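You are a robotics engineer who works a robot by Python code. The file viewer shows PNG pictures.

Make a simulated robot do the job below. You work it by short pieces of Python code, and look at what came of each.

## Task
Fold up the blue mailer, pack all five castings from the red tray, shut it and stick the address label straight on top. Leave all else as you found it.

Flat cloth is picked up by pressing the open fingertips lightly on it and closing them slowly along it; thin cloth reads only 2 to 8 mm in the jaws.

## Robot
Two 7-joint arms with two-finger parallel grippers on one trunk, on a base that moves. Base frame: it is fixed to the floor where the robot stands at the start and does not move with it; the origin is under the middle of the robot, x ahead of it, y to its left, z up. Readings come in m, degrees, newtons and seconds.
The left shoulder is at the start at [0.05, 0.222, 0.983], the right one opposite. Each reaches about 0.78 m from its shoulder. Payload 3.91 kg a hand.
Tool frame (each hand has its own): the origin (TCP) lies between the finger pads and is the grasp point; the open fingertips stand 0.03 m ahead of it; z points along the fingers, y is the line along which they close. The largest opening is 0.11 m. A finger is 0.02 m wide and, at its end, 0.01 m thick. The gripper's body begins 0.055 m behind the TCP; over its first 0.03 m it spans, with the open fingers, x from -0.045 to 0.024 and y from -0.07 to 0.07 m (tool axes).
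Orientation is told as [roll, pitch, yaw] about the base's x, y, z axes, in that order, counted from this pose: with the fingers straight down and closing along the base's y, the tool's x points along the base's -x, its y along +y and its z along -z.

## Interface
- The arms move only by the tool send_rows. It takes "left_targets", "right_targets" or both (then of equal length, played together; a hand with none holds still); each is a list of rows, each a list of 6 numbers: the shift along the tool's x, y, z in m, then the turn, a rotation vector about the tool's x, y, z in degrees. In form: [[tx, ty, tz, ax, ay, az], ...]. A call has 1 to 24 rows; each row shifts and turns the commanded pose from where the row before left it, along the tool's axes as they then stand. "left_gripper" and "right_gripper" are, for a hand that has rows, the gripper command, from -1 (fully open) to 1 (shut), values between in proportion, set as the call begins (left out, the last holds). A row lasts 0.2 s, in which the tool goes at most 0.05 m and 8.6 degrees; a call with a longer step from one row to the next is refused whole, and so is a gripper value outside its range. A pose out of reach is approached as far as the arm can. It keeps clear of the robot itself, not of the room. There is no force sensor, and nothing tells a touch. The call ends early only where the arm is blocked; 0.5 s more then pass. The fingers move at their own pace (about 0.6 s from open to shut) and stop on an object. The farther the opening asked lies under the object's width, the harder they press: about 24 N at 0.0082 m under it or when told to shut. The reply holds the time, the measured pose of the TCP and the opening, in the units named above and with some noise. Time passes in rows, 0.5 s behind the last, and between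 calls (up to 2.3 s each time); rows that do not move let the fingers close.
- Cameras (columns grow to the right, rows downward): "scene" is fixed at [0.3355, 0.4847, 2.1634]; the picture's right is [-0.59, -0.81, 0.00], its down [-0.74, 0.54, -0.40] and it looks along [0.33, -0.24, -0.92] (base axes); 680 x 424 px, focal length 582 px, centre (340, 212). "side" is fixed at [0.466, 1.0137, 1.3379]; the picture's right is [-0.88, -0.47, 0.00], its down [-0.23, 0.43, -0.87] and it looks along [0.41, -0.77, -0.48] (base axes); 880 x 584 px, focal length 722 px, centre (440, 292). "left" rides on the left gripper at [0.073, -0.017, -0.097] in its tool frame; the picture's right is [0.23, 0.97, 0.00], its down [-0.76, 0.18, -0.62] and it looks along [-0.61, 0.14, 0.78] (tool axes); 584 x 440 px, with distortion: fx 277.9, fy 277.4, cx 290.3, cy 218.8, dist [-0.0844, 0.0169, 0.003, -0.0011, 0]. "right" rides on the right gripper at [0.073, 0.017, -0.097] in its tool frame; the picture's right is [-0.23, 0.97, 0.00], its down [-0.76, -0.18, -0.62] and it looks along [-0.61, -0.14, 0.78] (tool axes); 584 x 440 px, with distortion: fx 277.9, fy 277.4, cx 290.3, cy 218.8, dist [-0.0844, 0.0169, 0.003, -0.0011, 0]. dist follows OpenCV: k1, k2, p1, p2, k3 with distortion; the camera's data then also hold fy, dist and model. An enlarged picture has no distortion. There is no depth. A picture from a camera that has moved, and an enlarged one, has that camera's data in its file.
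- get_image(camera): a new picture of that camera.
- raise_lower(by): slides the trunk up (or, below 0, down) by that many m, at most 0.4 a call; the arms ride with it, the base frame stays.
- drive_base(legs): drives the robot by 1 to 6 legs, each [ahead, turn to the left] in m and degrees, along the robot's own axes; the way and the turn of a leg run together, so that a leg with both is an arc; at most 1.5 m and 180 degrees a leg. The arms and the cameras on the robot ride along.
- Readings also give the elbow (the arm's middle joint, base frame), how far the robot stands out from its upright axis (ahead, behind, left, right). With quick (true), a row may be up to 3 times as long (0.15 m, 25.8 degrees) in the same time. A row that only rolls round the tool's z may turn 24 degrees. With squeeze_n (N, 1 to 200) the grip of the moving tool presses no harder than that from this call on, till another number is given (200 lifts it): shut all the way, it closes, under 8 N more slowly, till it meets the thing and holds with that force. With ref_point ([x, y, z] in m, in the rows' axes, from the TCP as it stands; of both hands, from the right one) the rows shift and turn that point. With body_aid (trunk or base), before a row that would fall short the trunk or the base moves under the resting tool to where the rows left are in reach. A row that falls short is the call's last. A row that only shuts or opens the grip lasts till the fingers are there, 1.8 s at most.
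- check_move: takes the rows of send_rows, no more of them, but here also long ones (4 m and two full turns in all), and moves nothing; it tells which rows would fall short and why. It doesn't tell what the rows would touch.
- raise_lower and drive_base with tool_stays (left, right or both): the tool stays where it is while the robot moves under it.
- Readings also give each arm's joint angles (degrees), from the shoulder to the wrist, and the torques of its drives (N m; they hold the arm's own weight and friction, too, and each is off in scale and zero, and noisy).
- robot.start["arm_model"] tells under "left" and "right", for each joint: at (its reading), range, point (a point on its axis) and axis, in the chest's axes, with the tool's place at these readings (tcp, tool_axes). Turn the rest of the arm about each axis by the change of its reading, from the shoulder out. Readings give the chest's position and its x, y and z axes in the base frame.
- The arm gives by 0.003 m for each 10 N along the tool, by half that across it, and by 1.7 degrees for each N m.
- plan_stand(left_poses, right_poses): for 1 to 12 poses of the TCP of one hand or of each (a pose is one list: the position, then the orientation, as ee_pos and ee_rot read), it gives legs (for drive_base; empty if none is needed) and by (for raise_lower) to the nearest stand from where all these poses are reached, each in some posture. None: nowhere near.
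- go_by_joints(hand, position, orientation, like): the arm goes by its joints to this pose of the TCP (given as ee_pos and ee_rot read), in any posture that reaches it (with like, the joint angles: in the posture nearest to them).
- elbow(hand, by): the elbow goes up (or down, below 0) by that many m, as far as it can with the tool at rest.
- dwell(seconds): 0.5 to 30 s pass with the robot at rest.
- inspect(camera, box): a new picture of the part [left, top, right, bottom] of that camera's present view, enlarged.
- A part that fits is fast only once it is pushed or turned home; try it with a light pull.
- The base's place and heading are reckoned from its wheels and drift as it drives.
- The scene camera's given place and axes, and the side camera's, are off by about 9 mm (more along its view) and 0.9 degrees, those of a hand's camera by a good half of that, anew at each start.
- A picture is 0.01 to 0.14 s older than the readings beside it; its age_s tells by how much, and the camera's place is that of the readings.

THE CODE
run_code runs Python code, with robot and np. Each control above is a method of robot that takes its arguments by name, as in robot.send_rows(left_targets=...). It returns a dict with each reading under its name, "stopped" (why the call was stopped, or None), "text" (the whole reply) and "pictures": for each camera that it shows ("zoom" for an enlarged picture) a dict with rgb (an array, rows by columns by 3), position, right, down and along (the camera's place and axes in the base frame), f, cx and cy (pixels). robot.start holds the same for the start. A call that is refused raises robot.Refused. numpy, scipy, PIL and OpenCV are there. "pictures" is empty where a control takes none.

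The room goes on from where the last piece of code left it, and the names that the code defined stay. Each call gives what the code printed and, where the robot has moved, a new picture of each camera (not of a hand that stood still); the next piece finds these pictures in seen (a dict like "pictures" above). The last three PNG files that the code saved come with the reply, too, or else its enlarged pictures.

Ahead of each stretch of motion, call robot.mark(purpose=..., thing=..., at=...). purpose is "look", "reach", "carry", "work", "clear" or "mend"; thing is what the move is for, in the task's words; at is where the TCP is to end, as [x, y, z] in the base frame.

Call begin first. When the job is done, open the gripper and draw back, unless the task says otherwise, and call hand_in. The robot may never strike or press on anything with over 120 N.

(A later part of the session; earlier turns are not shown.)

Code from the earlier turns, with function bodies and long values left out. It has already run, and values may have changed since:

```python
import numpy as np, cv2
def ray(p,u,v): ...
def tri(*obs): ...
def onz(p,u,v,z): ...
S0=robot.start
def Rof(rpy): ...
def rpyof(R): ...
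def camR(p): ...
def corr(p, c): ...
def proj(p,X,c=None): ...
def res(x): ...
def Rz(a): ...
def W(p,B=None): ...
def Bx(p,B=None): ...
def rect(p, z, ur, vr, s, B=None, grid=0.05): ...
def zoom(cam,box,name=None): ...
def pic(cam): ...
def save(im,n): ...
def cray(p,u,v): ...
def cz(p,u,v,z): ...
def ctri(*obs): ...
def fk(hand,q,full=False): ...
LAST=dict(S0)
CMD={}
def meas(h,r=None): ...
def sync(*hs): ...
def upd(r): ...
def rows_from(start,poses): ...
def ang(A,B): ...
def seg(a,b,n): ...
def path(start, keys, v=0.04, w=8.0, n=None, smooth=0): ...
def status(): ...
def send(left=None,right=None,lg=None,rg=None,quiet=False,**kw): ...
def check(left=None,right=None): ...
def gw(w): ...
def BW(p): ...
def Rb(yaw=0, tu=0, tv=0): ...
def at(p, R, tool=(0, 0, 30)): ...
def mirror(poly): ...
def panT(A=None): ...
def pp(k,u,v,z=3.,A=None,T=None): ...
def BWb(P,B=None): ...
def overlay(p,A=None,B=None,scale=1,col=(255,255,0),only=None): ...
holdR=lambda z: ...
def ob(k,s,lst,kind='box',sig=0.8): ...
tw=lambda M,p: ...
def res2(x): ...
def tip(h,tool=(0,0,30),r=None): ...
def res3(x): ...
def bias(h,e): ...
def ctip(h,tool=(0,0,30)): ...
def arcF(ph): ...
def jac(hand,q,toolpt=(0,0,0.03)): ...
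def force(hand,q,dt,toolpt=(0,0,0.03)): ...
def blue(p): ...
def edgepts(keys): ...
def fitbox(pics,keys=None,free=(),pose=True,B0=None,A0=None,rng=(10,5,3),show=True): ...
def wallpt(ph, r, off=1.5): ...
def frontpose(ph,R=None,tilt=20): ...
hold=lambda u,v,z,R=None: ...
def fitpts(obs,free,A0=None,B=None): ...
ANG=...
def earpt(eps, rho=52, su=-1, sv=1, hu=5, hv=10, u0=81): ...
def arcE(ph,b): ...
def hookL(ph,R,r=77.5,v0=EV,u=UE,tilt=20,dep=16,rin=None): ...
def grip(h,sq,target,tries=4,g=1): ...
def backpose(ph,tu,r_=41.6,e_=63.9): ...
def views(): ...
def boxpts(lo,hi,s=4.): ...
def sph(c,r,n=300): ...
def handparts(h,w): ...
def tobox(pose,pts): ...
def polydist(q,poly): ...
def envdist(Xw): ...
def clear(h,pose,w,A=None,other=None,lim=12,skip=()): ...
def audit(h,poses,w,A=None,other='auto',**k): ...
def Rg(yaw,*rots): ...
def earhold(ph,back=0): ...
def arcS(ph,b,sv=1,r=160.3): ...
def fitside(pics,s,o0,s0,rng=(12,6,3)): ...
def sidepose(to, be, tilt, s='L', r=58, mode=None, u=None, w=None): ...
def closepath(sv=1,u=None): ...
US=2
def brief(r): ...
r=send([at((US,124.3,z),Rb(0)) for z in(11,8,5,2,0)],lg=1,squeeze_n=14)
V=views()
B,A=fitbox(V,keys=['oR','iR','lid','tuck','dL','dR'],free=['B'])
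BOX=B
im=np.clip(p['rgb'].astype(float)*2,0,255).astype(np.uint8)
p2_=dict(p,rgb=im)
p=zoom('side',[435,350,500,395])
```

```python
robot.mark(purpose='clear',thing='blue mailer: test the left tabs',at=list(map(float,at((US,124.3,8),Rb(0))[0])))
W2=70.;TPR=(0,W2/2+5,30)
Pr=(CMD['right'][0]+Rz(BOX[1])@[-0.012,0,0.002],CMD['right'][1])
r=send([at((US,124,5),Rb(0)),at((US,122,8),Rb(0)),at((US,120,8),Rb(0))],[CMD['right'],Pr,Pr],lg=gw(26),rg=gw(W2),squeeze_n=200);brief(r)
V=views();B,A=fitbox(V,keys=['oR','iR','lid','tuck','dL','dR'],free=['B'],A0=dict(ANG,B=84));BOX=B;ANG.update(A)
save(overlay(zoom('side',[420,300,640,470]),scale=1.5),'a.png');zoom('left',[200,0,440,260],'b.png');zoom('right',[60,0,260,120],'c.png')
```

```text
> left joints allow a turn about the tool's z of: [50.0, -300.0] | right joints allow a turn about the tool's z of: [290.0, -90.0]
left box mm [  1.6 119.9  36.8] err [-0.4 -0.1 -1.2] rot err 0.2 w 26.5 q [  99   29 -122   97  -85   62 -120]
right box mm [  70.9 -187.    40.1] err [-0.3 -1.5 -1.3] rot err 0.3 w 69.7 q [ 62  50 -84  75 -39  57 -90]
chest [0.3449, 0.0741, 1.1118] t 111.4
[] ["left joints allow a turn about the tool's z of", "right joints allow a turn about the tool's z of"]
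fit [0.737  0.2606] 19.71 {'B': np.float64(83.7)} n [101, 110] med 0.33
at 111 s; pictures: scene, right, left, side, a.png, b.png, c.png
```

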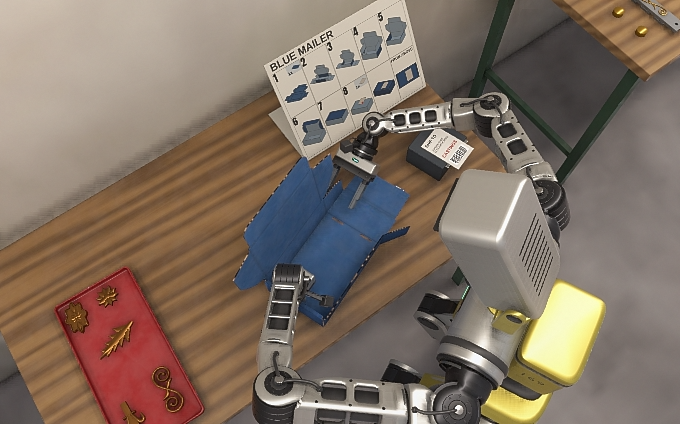

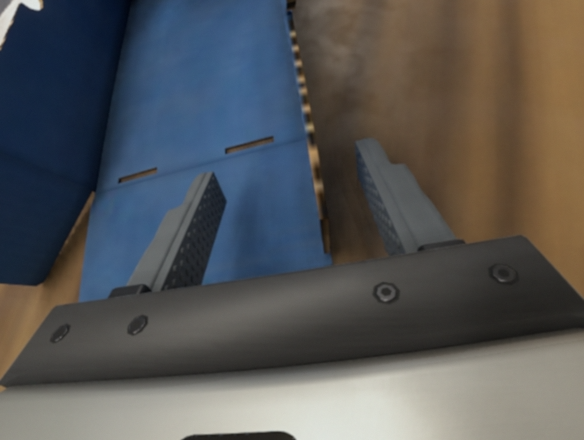

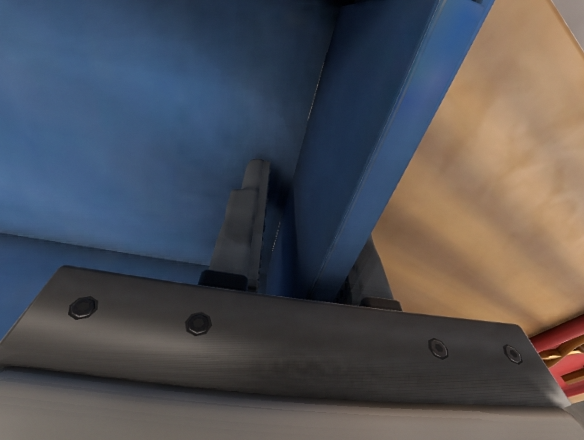

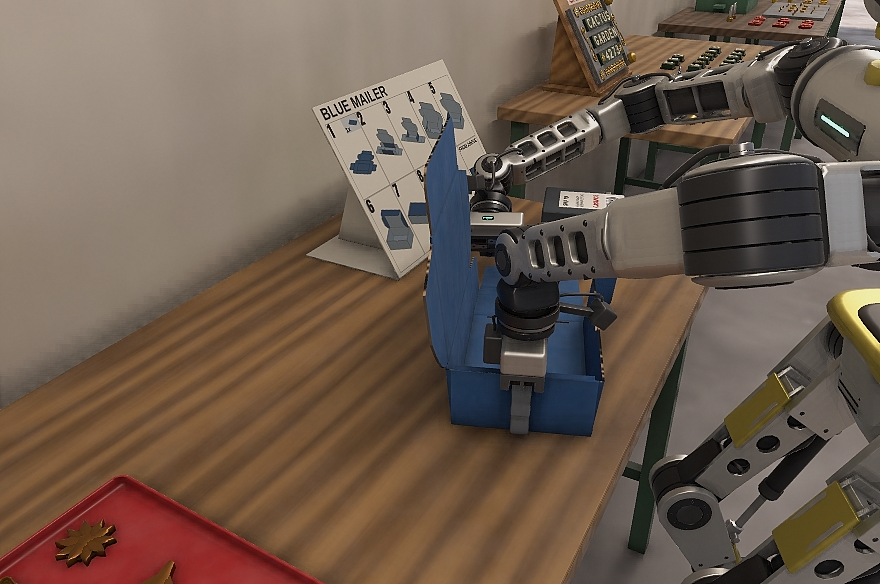

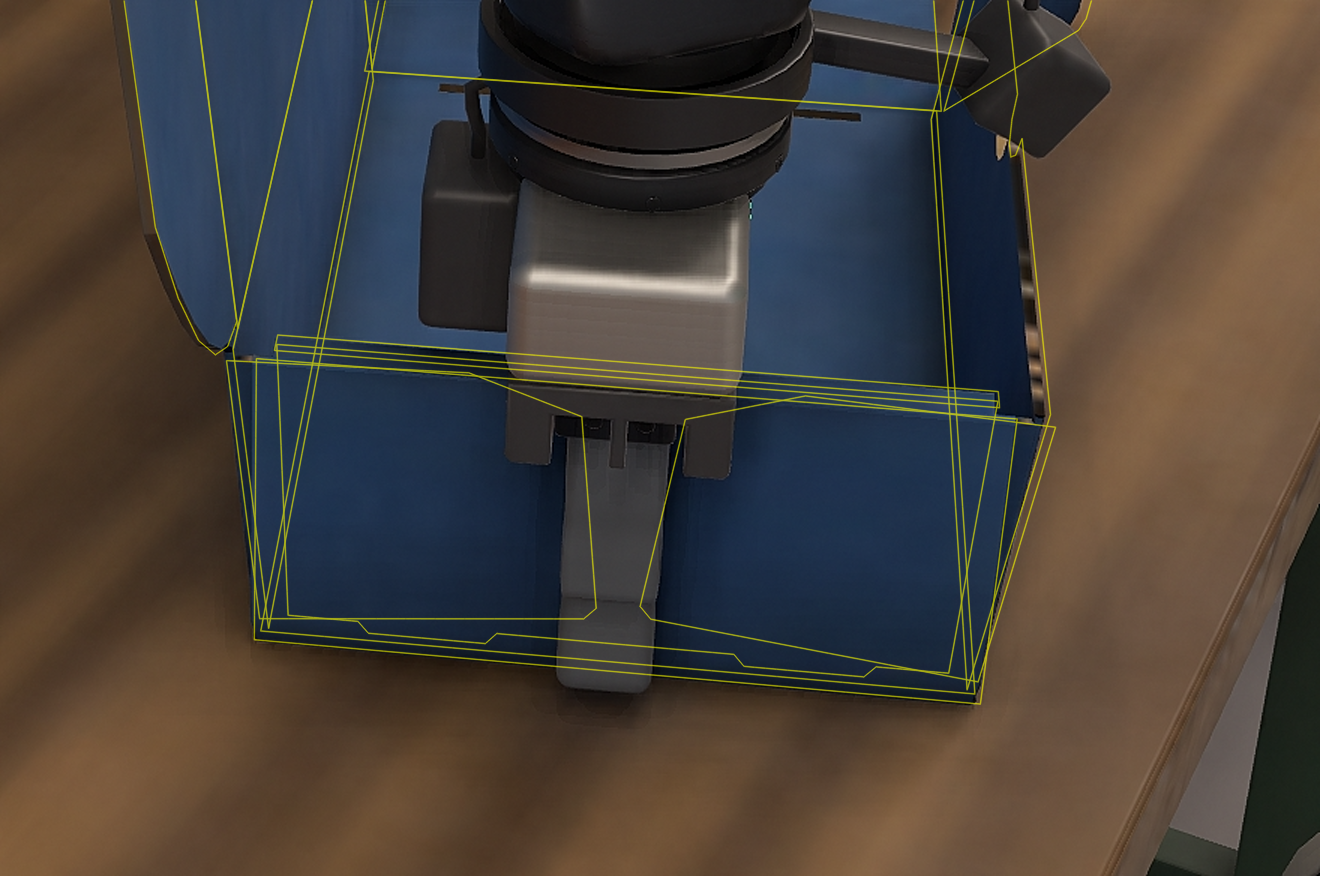

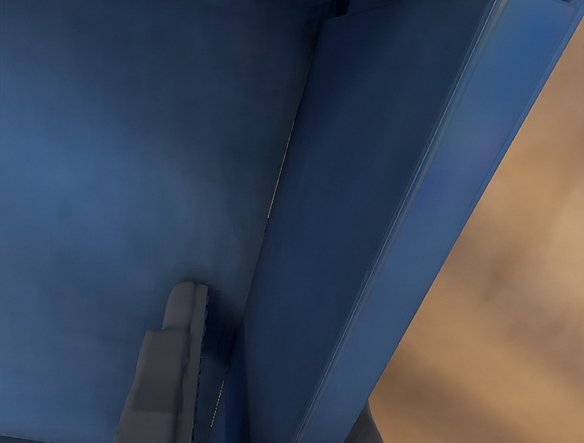

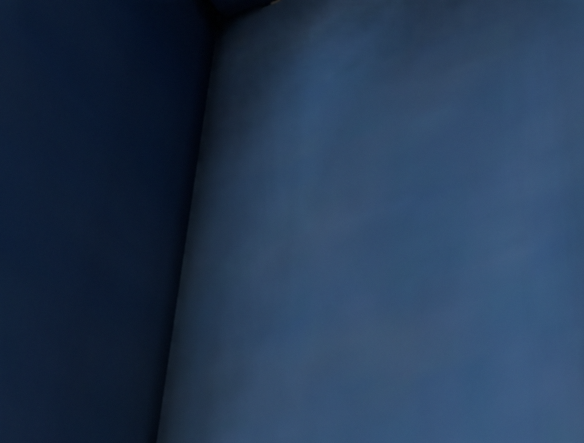

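```python
ANG.update(F=83.5)
def earR(e,lean,rho,z,tu=0):
    p=earpt(e,rho=rho,su=1,sv=-1,u0=81+z*np.tan(np.radians(90-ANG['B'])))
    return at((*p,z),Rg(-90,('tv',-lean),('tu',tu)),TPR)
st=[(3,57,38,23,3),(17,50,44,21,1),(31,43,49,19,0),(45,35.5,52,17,-1),(59,28,52,15,-2),(74,20.5,52,14,-3),(90,13,52,13,-4),(110,6,52,12,-5),(133,1,52,11,-5),(153,0,52,10,-5),(167,0,52,10,-5),(173,0,52,10,-5)]
pr=[earR(*s) for s in st]
HL=at((US,124.3,-2),Rb(0))
print(np.round([[np.linalg.norm(x[:3])*1000,np.linalg.norm(x[3:])] for x in np.array(rows_from(CMD['right'],pr))],1).T)
audit('right',pr,W2,[dict(ANG,eBR=s[0]) for s in st],other=(HL,9),lim=9);check(right=pr)
```

```text
[[21.9 10.8 12.4 14.  15.3 17.4 19.6 21.2 24.2 20.5 14.7  6.4]
 [ 1.1  7.3  7.1  7.6  7.6  7.6  7.6  7.1  5.   1.   0.   0. ]]
  right 0 f+/eBR:0
  right 1 f+/eBR:1
  right 2 f+/eBR:1
  right 3 f+/eBR:1 f+/oR:8 f-/oR:7
  right 4 f+/eBR:1 f+/oR:7 f-/oR:4 f-/table:7
  right 5 f+/eBR:1 f+/oR:7 f-/oR:3 f-/table:6
  right 6 f+/eBR:0 f+/oR:7 f-/base:6 f-/oR:2 f-/table:5
  right 7 f+/base:8 f+/eBR:0 f+/oR:8 f-/base:1 f-/oR:1 f-/table:4
  right 8 f+/base:7 f+/eBR:0 f-/base:0 f-/table:3
  right 9 f+/base:7 f+/eBR:0 f-/base:0 f-/table:3
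  right 10 f+/base:7 f+/eBR:0 f-/base:0 f-/table:3
  right 11 f+/base:7 f+/B:7 f+/eBR:0 f-/base:0 f-/table:3
right every row is in reach
at 111 s; pictures: scene, side
```

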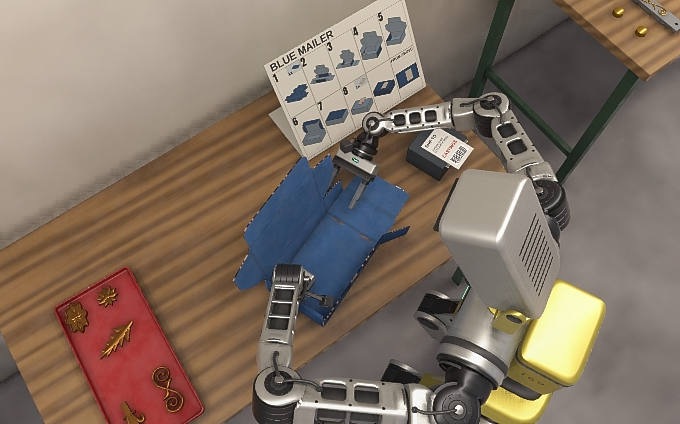

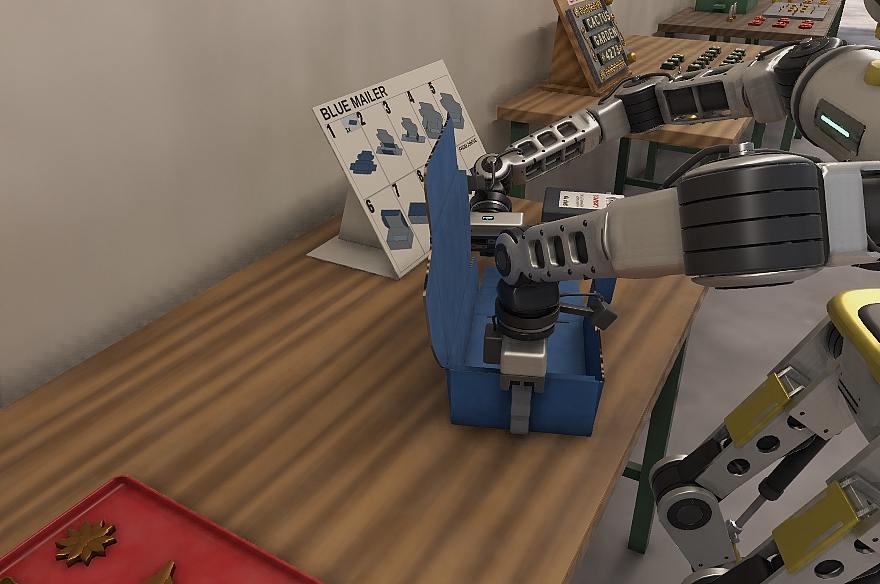

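```python
st=[(3,57,38,23,3),(17,50,44,22,1),(31,43,49,21,0),(45,35.5,52,20,-1),(59,28,52,19,-2),(74,20.5,52,18,-3),(90,13,52,17,-3),(110,6,52,16,-3),(133,1,52,15,-3),(153,0,52,15,-3),(167,0,52,15,-3),(175,0,52,15,-3)]
pr=[earR(*s) for s in st]
audit('right',pr,W2,[dict(ANG,eBR=s[0]) for s in st],other=(HL,9),lim=6,skip=('eBR',))
robot.mark(purpose='reach',thing='blue mailer: hold it by the left wall',at=list(map(float,HL[0])))
send([at((US,123.5,7),Rb(0)),at((US,124.3,5),Rb(0)),at((US,124.3,1),Rb(0)),at((US,124.3,-3),Rb(0))],lg=1,quiet=True)
robot.mark(purpose='work',thing='blue mailer: fold in the right back ear',at=list(map(float,pr[-1][0])))
r=send(right=pr);print(LAST['right_joint torques'])
V=views();B,A=fitbox(V,keys=['oR','iR','lid','tuck','dL','dR','oL'],free=['B']);BOX=B;ANG.update(A)
rp=pic('right');save(overlay(rp,A=dict(ANG,eBR=172),scale=2),'a.png');save(overlay(V[0],A=dict(ANG,eBR=172),scale=1.5),'b.png')
```

```text
right 11 f+/B:5
  > right joints allow a turn about the tool's z of: [190.0, -150.0]
left box mm [  3.6 121.2  36.5] err [ 1.6 -3.1  9.5] rot err 0.2 w 9.1 q [  99   30 -122   97  -84   62 -120]
right box mm [ 27.6 -74.   44.2] err [-1.7 -0.6  1.3] rot err 0.5 w 69.6 q [  90   21 -109   91  -92   70  -15]
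chest [0.3428, 0.0727, 1.1076] t 115.2
[14.78, 0.38, 7.1, -0.88, -0.51, -0.56, -0.05]
fit [0.7386 0.2583] 19.94 {'B': np.float64(83.9)} n [120, 132] med 0.30
at 115 s; pictures: scene, right, left, side, a.png, b.png
```

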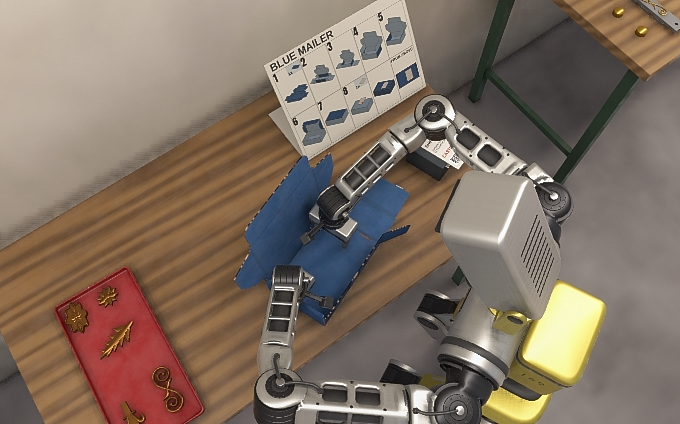

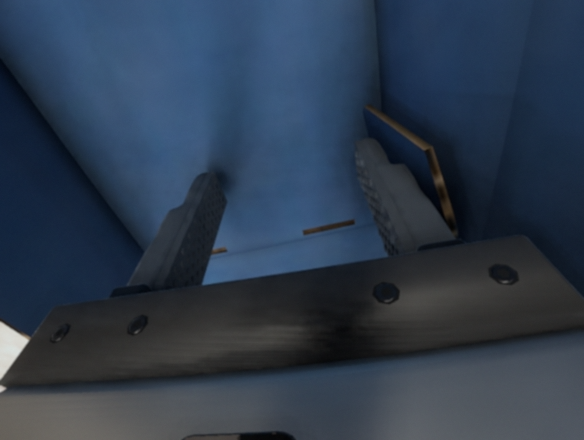

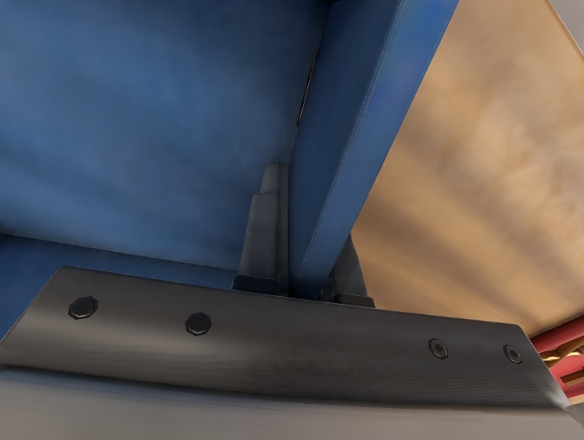

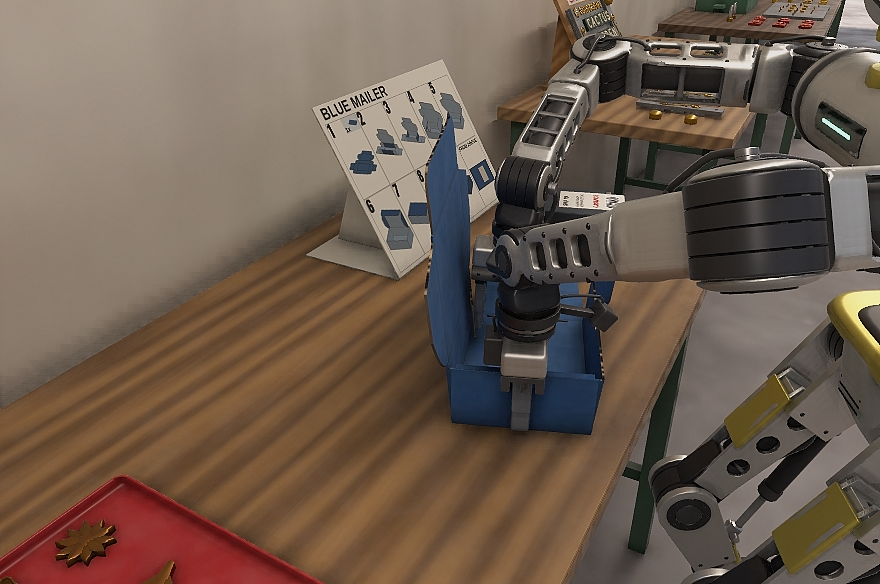

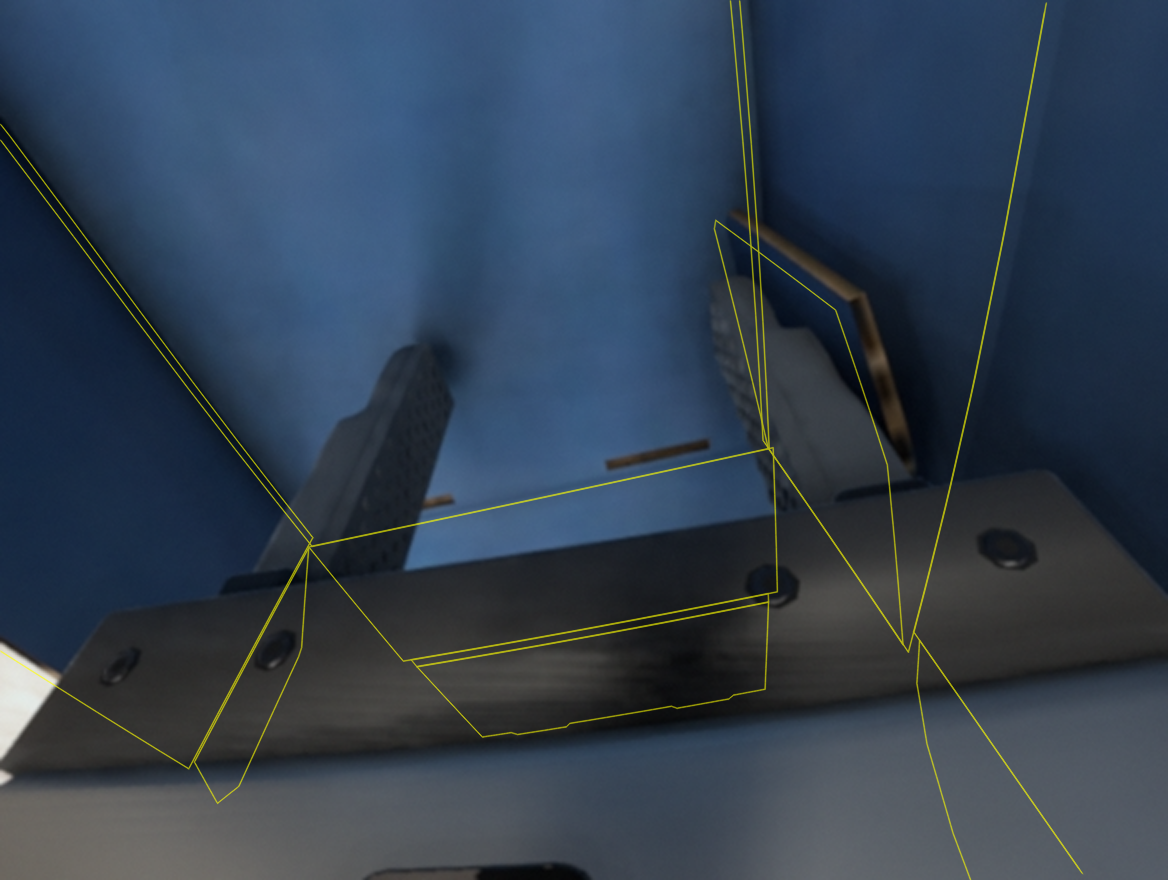

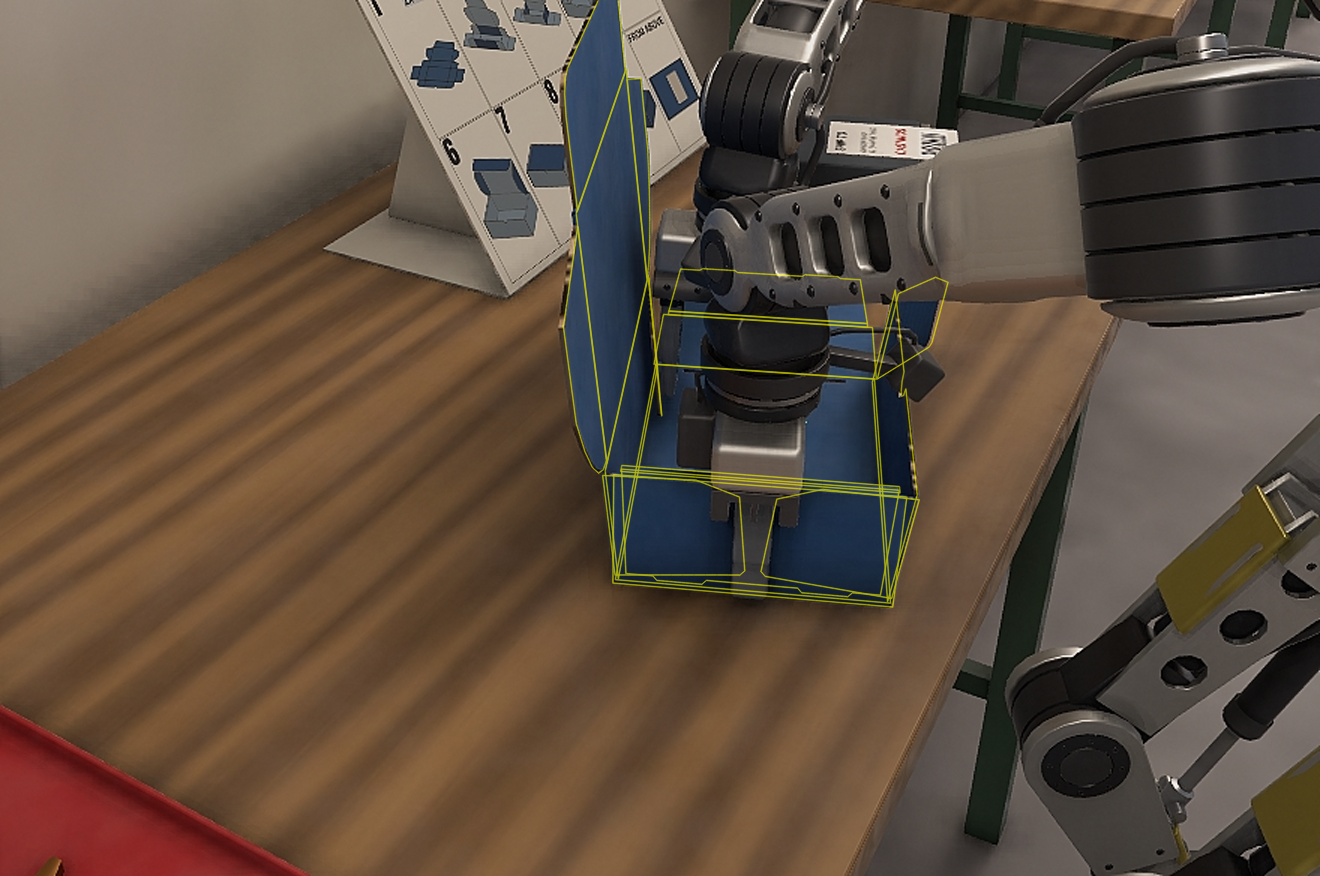

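```python
print(ANG, BOX)
status()
```

```text
{'base': 0.0, 'F': 83.5, 'B': np.float64(83.93230896303027), 'lid': np.float64(-0.07377640377185521), 'tuck': 0.0, 'eBL': 90, 'eFL': 90, 'dL': 0.0, 'oL': 90, 'sL': 90, 'iL': 90, 'eBR': 0.0, 'eFR': np.float64(-34.64096619604903), 'dR': 0.0, 'oR': 0.0, 'sR': 0.0, 'iR': 0.0} [array([0.7386, 0.2583, 0.    ]), np.float64(19.942132941985676)]
left box mm [  3.4 123.9  36.5] err [ 1.6 -3.1  9.5] rot err 0.2 w 9.1 q [  99   30 -122   97  -84   62 -120]
right box mm [ 26.6 -71.4  44.2] err [-1.7 -0.6  1.3] rot err 0.5 w 69.6 q [  90   21 -109   91  -92   70  -15]
chest [0.3428, 0.0727, 1.1076] t 115.2
at 115 s; pictures: none, as the robot has not moved
```

```python
ANG['eBR']=174
ps=pic('side');pc=pic('scene');pr=pic('right');pl=pic('left')
z=views()
save(z[0]['rgb'],'a.png');save(z[1]['rgb'],'b.png');save(np.hstack([pl['rgb'],pr['rgb']]),'c.png')
```

```text
at 115 s; pictures: a.png, b.png, c.png
```

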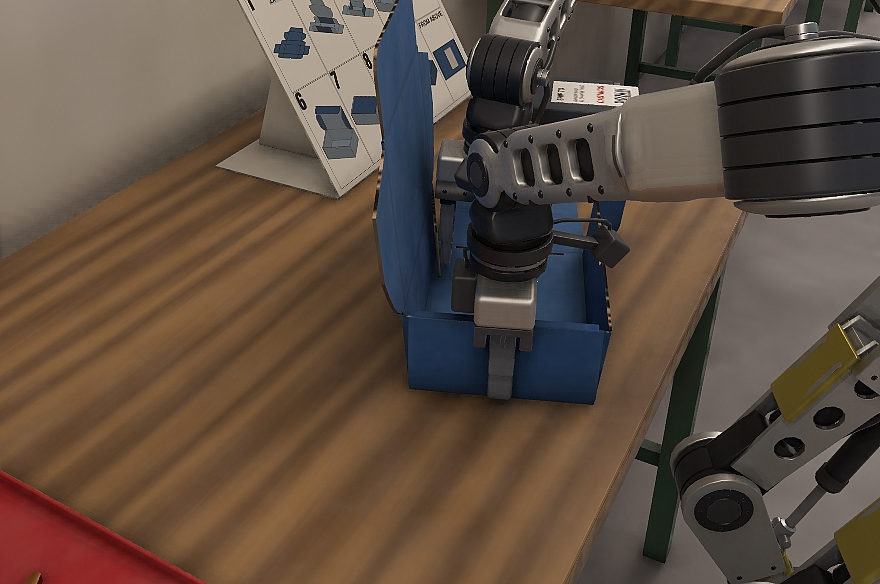

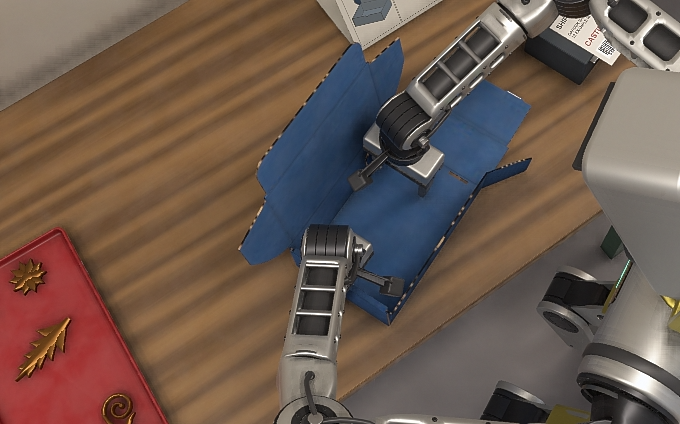

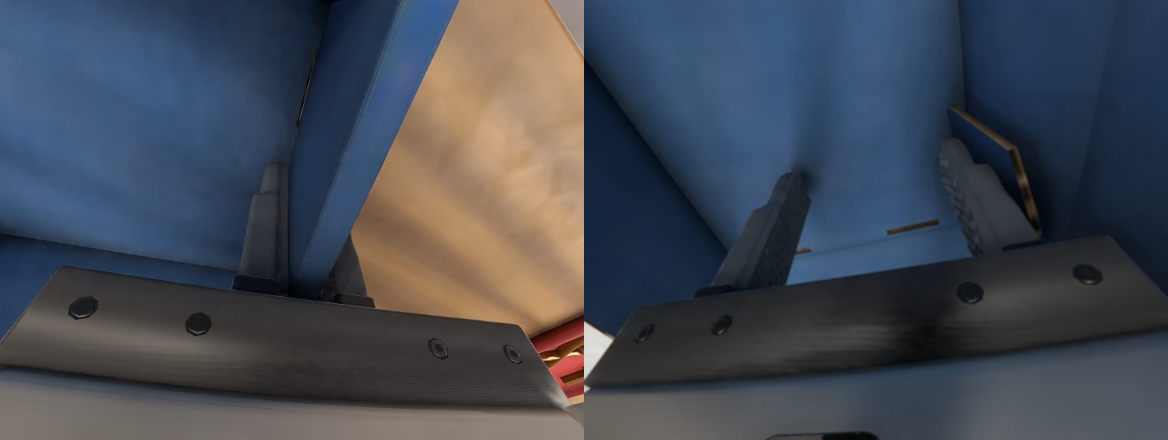

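```python
ret=path(CMD['right'],[earR(e,0,52,15,-3) for e in (165,150,135,120,105,90,75)],v=0.022,smooth=4)
print(len(ret));audit('right',ret,70,dict(ANG,eBR=90),skip=('eBR',),lim=10)
print(check(right=ret))
def earF(e,rho=52,z=13,yaw=0): return at((*earpt(e,rho=rho,su=-1,sv=-1,hu=10,hv=10,u0=83),z),Rb(yaw))
print([earpt(e,rho=52,su=-1,sv=-1,hu=10,hv=10,u0=83).round(1) for e in(-45,-35,0,45,90,135,174)])
A1=dict(ANG,eBR=86)
print(pp('eFR',-159,-202,0,A1),pp('eFR',-82,-202,0,A1))
ap=path(ret[-1],[at((-30,-185,22),Rb(-72)),at((-85,-216,24),Rb(-45)),at((-130,-218,22),Rb(-25)),at((-152,-190,16),Rb(-8)),earF(-42,60)],v=0.03,smooth=10)
print(len(ap));audit('right',ap,[max(0,70-25*i) for i in range(len(ap))],A1,lim=12)
sw=path(ap[-1],[earF(e,52) for e in range(-30,171,10)]+[earF(174)],v=0.017,smooth=2)
print(len(sw));audit('right',sw,0,A1,skip=('eFR',),lim=10)
c0=CMD['right'];print(check(right=path(c0,[ret[-1],ap[3],ap[-1],sw[3],sw[7],sw[-1]],n=20)))
```

```text
5
  right 0 f-/base:8
  right 1 f-/base:8
  right 2 f-/base:8 f-/oR:9
  right 3 f-/base:8 f-/oR:8
  right 4 f-/oR:8
right every row is in reach
None
[array([-130.8, -150.2]), array([-125.5, -158.2]), array([ -94.5, -176.5]), array([ -57.3, -172.3]), array([ -31., -136.]), array([-35.2, -98.8]), array([-65.1, -74.1])]
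[-134.8263 -187.4089   73.8719] [-126.1097 -187.4089   -2.6331]
12
  right 8 f+/eFR:9
  right 9 f+/eFR:0
  right 10 f+/eFR:6 f-/eFR:5
  right 11 f+/eFR:8 f-/eFR:1
13
  right 12 f+/F:6 f-/F:6
right every row is in reach
None
at 115 s; pictures: scene, side
```

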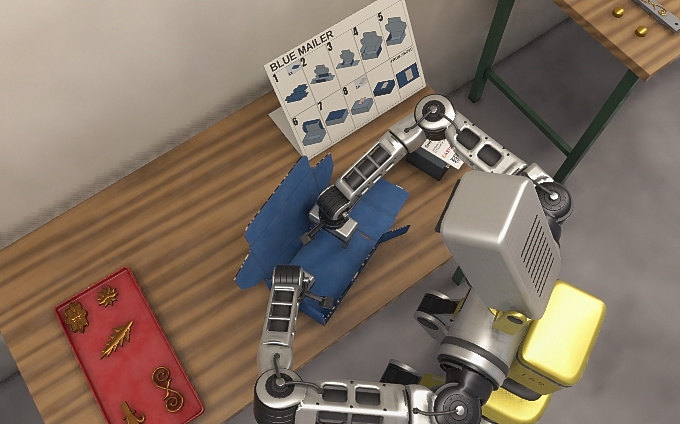

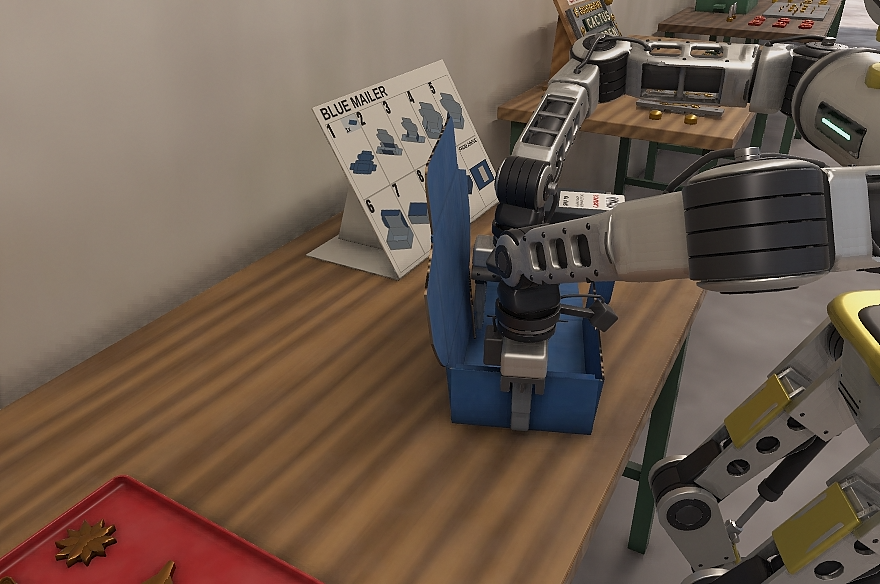

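```python
robot.mark(purpose="clear",thing="right back ear of the blue mailer",at=list(map(float,ret[-1][0])))
ret=path(CMD['right'],[earR(e,0,52,15,-3) for e in (165,150,135,120,105,90,72)],v=0.018,smooth=4)
r=send(right=ret)
pr=pic('right');z=views()
B_,A_=fitbox([pr,z[1],z[0]],keys=['eBR','eFR','oR','iR','F'],free=('eFR','eBR'),pose=False,A0=dict(ANG,eBR=86))
save(overlay(pr,A_,scale=1.5),'a.png');save(overlay(z[1],A_,scale=1.5),'b.png')
```

```text
> right joints allow a turn about the tool's z of: [190.0, -150.0]
left box mm [  1.9 125.   37. ] err [ 0. -2. 10.] rot err 0.1 w 9.1 q [  99   30 -122   97  -84   62 -120]
right box mm [  -4.9 -152.    41.7] err [-0.4  0.5 -1.2] rot err 0.0 w 69.5 q [  92   37 -112  106  -97   69  -16]
chest [0.3429, 0.0729, 1.1076] t 117.5
fit [0.7386 0.2583] 19.94 {'eFR': np.float64(-31.8), 'eBR': np.float64(87.5)} n [27, 58, 42] med 0.45
at 118 s; pictures: scene, right, side, a.png, b.png
```

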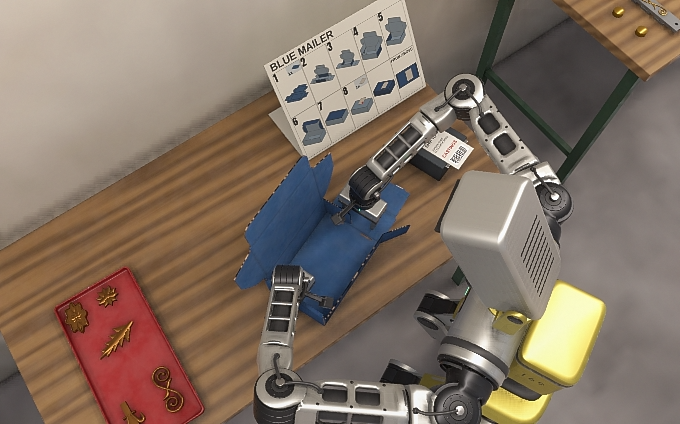

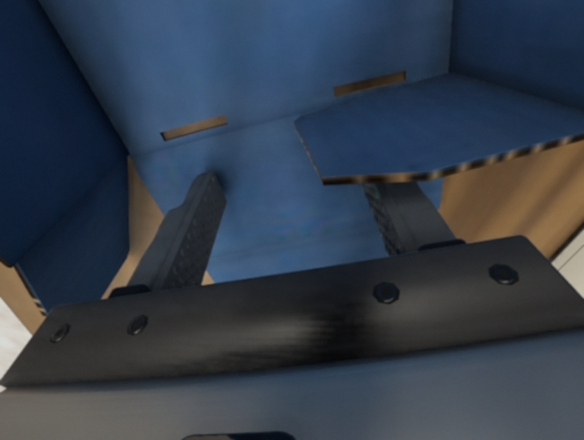

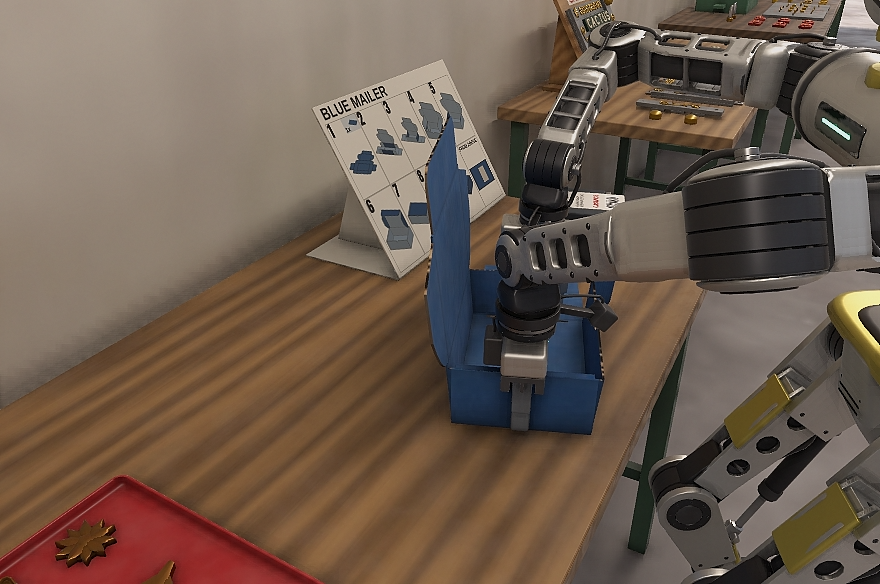

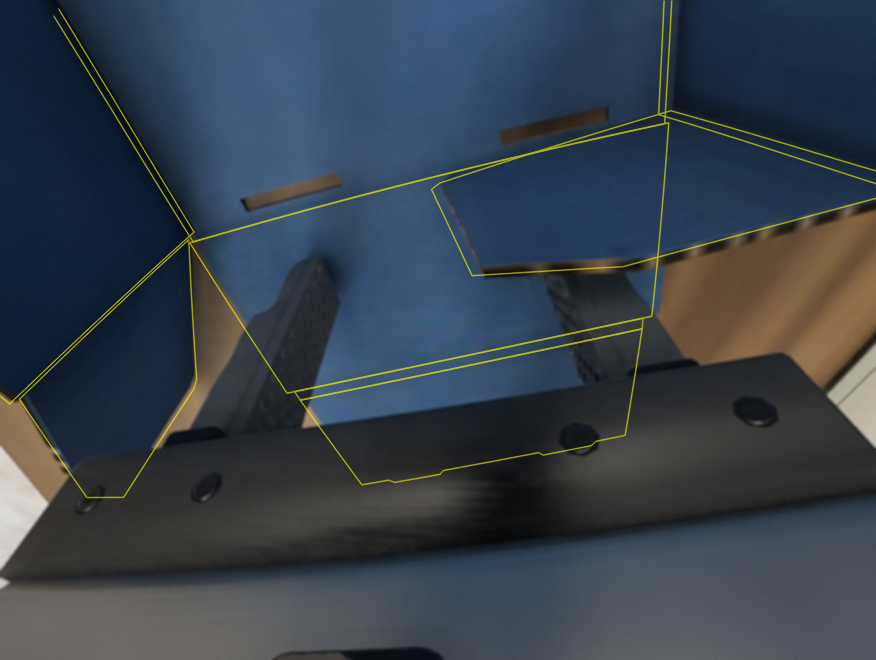

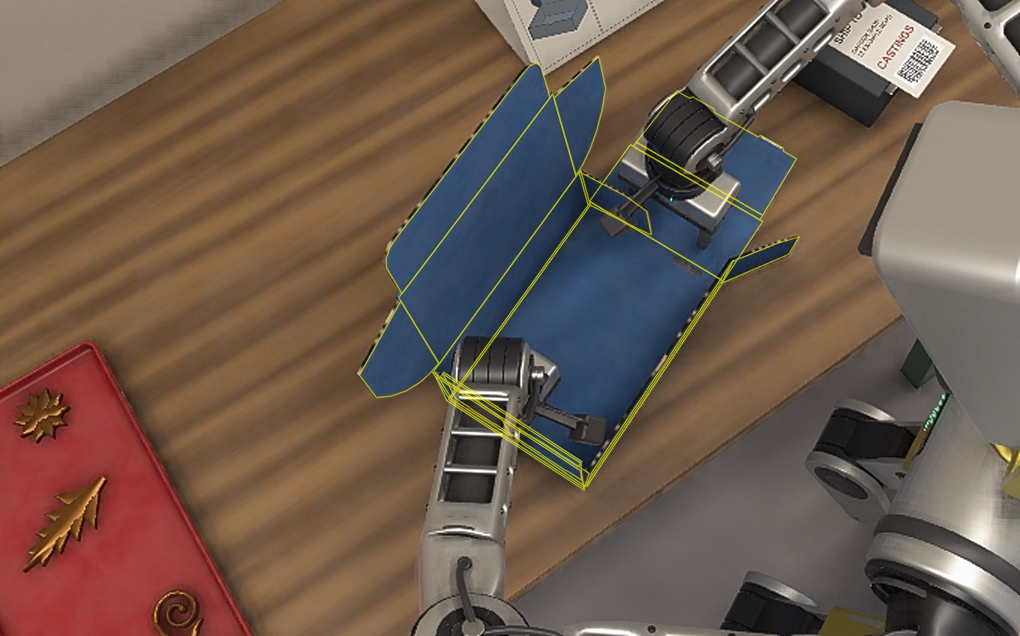

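```python
ANG['eBR']=87.5;ANG['eFR']=-32
ap=path(CMD['right'],[at((-30,-188,22),Rb(-74)),at((-85,-226,26),Rb(-48)),at((-135,-230,24),Rb(-26)),at((-166,-200,18),Rb(-9)),at((-150,-168,14),Rb(0))],v=0.035,smooth=10)
print(len(ap));audit('right',ap,[max(0,70-20*i) for i in range(len(ap))],ANG,lim=14)
sw=path(ap[-1],[earF(e,54) for e in range(-30,171,10)]+[earF(174,54)],v=0.018,smooth=2)
print(len(sw));audit('right',sw,0,ANG,skip=('eFR',),lim=10)
check(right=ap)
```

```text
12
  right 0 f-/oR:13
  right 11 f-/eFR:12
13
  right 12 f+/F:6 f-/F:6
right every row is in reach
at 118 s; pictures: scene, side
```

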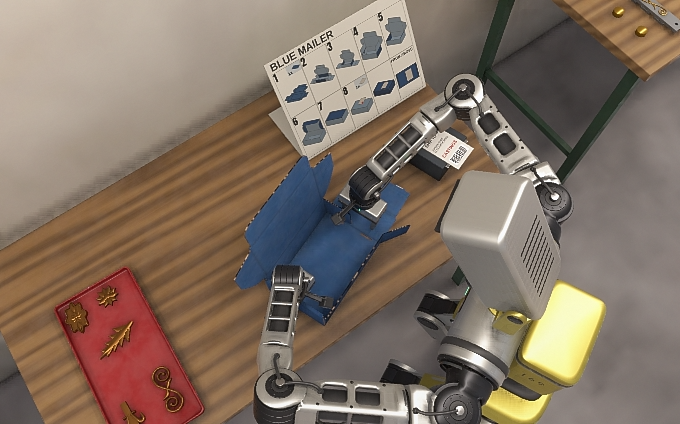

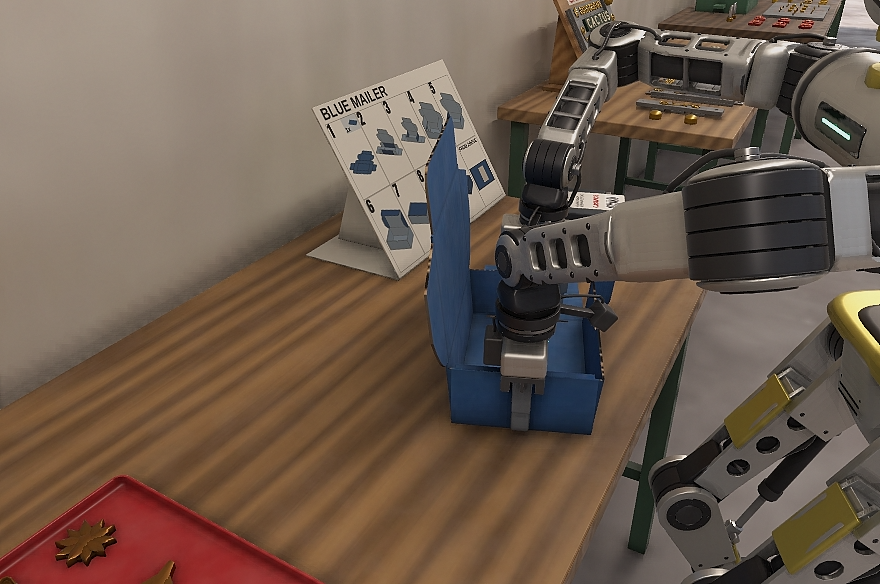

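```python
robot.mark(purpose="reach",thing="right front ear of the blue mailer",at=list(map(float,ap[-1][0])))
r=send(right=ap,rg=1,squeeze_n=200,quiet=True)
print(LAST['right_width'])
robot.mark(purpose="work",thing="fold the right front ear of the blue mailer in",at=list(map(float,sw[-1][0])))
r=send(right=sw)
pr=pic('right');z=views()
B_,A_=fitbox([pr,z[1],z[0]],keys=['eBR','oR','iR','F','B','lid','tuck','dL','dR'],free=('F','B','eBR'),pose=True,A0=dict(ANG,eFR=174))
save(overlay(pr,A_,B_,scale=1.5),'a.png');save(overlay(z[1],A_,B_,scale=1.5),'b.png')
```

```text
0.0001
  > right joints allow a turn about the tool's z of: [260.0, -80.0]
left box mm [  2.1 125.1  36.9] err [ 0.3 -1.9  9.9] rot err 0.1 w 9.1 q [  99   29 -123   97  -84   61 -121]
right box mm [-63.7 -72.5  43.2] err [ 1.2 -0.4  0.2] rot err 0.5 w 0.1 q [  93   23 -113  110  -95   69  -89]
chest [0.3415, 0.0733, 1.1119] t 123.6
fit [0.7389 0.259 ] 19.31 {'F': np.float64(84.4), 'B': np.float64(84.1), 'eBR': np.float64(91.6)} n [70, 160, 112] med 0.52
at 124 s; pictures: scene, right, side, a.png, b.png
```

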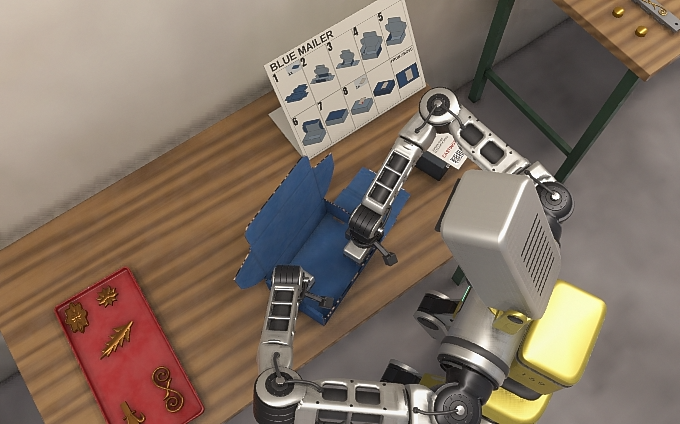

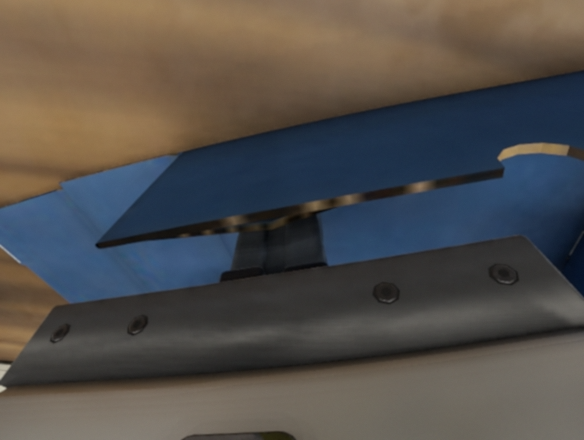

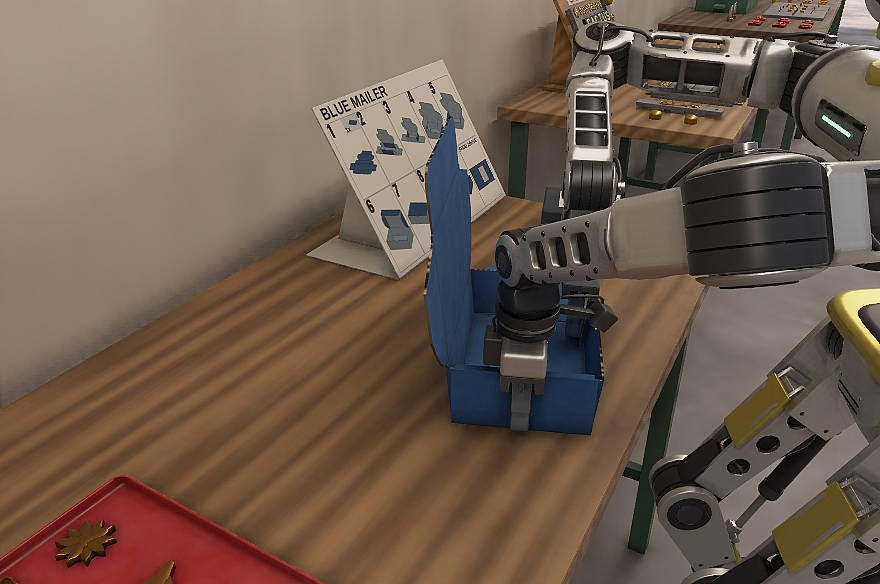

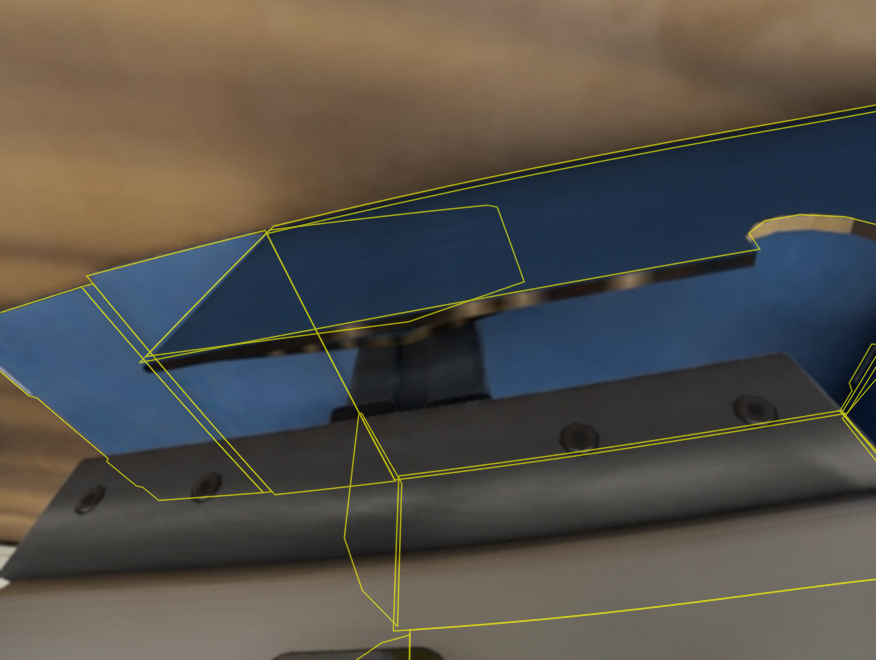

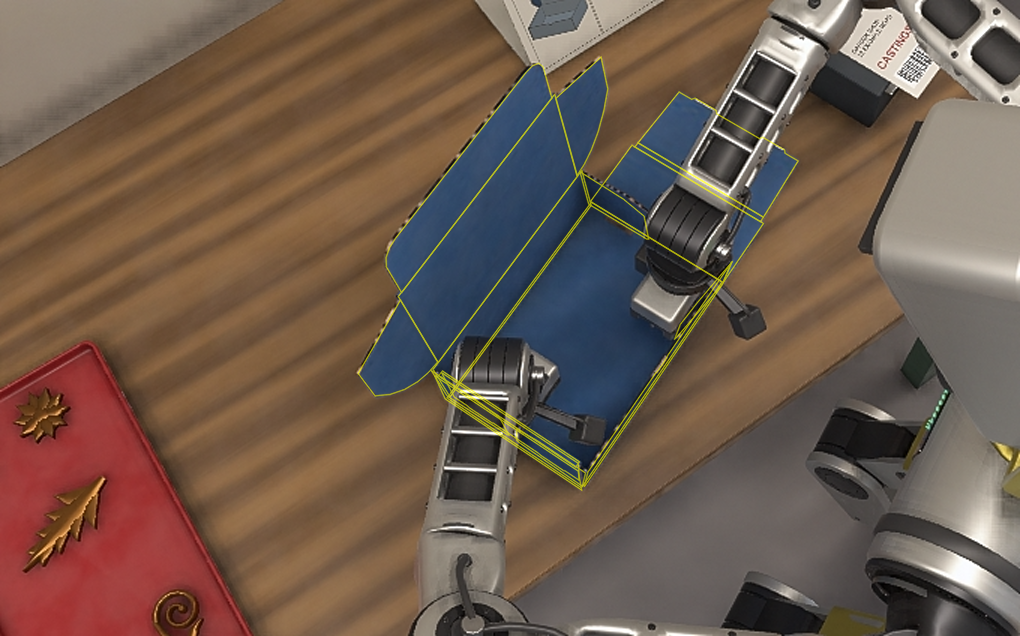

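```python
ANG['F']=84.2;ANG['eFR']=87
RS=Rb(0,tv=-3);TO=(0,-55,30)
hov=at((12,-294,16),RS,TO)
p1=path(CMD['right'],[earF(e,54) for e in range(165,74,-10)]+[at((-14,-190,18),Rb(0,tv=-1))],v=0.02,smooth=3)
p2=path(p1[-1],[hov],v=0.018)
print(len(p1),len(p2));audit('right',p1,0,ANG,skip=('eFR','base','oR'),lim=8);audit('right',p2,[40,80,110,110,110][:len(p2)],ANG,lim=10)
robot.mark(purpose="clear",thing="right front ear of the blue mailer",at=list(map(float,p1[-1][0])))
r=send(right=p1,quiet=True)
robot.mark(purpose="reach",thing="edge of the blue mailer's right side panel",at=list(map(float,hov[0])))
r=send(right=p2,rg=-1)
pr=pic('right');z=views()
B_,A_=fitbox([pr,z[1],z[0]],keys=['eBR','eFR','oR','iR','F','B','lid','tuck','dL','dR'],free=('F','B','eBR','eFR'),pose=True)
B2,_=fitbox([pr],keys=['oR','iR'],free=(),pose=True,B0=B_,A0=A_)
save(overlay(pr,A_,B_,scale=1.5),'a.png');save(overlay(z[1],A_,B_,scale=1.5),'b.png')
```

```text
8 4
  > right joints allow a turn about the tool's z of: [290.0, -40.0]
left box mm [  2.3 125.2  36.9] err [ 0.4 -1.8  9.9] rot err 0.1 w 9.1 q [  99   29 -123   96  -85   61 -121]
right box mm [  12.8 -238.4   47.7] err [ 0.8  2.3 -1.1] rot err 0.2 w 109.7 q [  95   50 -115  103  -90   66 -125]
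chest [0.3422, 0.0731, 1.1134] t 126.9
fit [0.7382 0.2584] 19.34 {'F': np.float64(84.5), 'B': np.float64(84.0), 'eBR': np.float64(91.6), 'eFR': np.float64(114.8)} n [35, 156, 130] med 0.40
fit [0.739  0.2585] 19.2 {} n [35] med 0.16
at 127 s; pictures: scene, right, side, a.png, b.png
```

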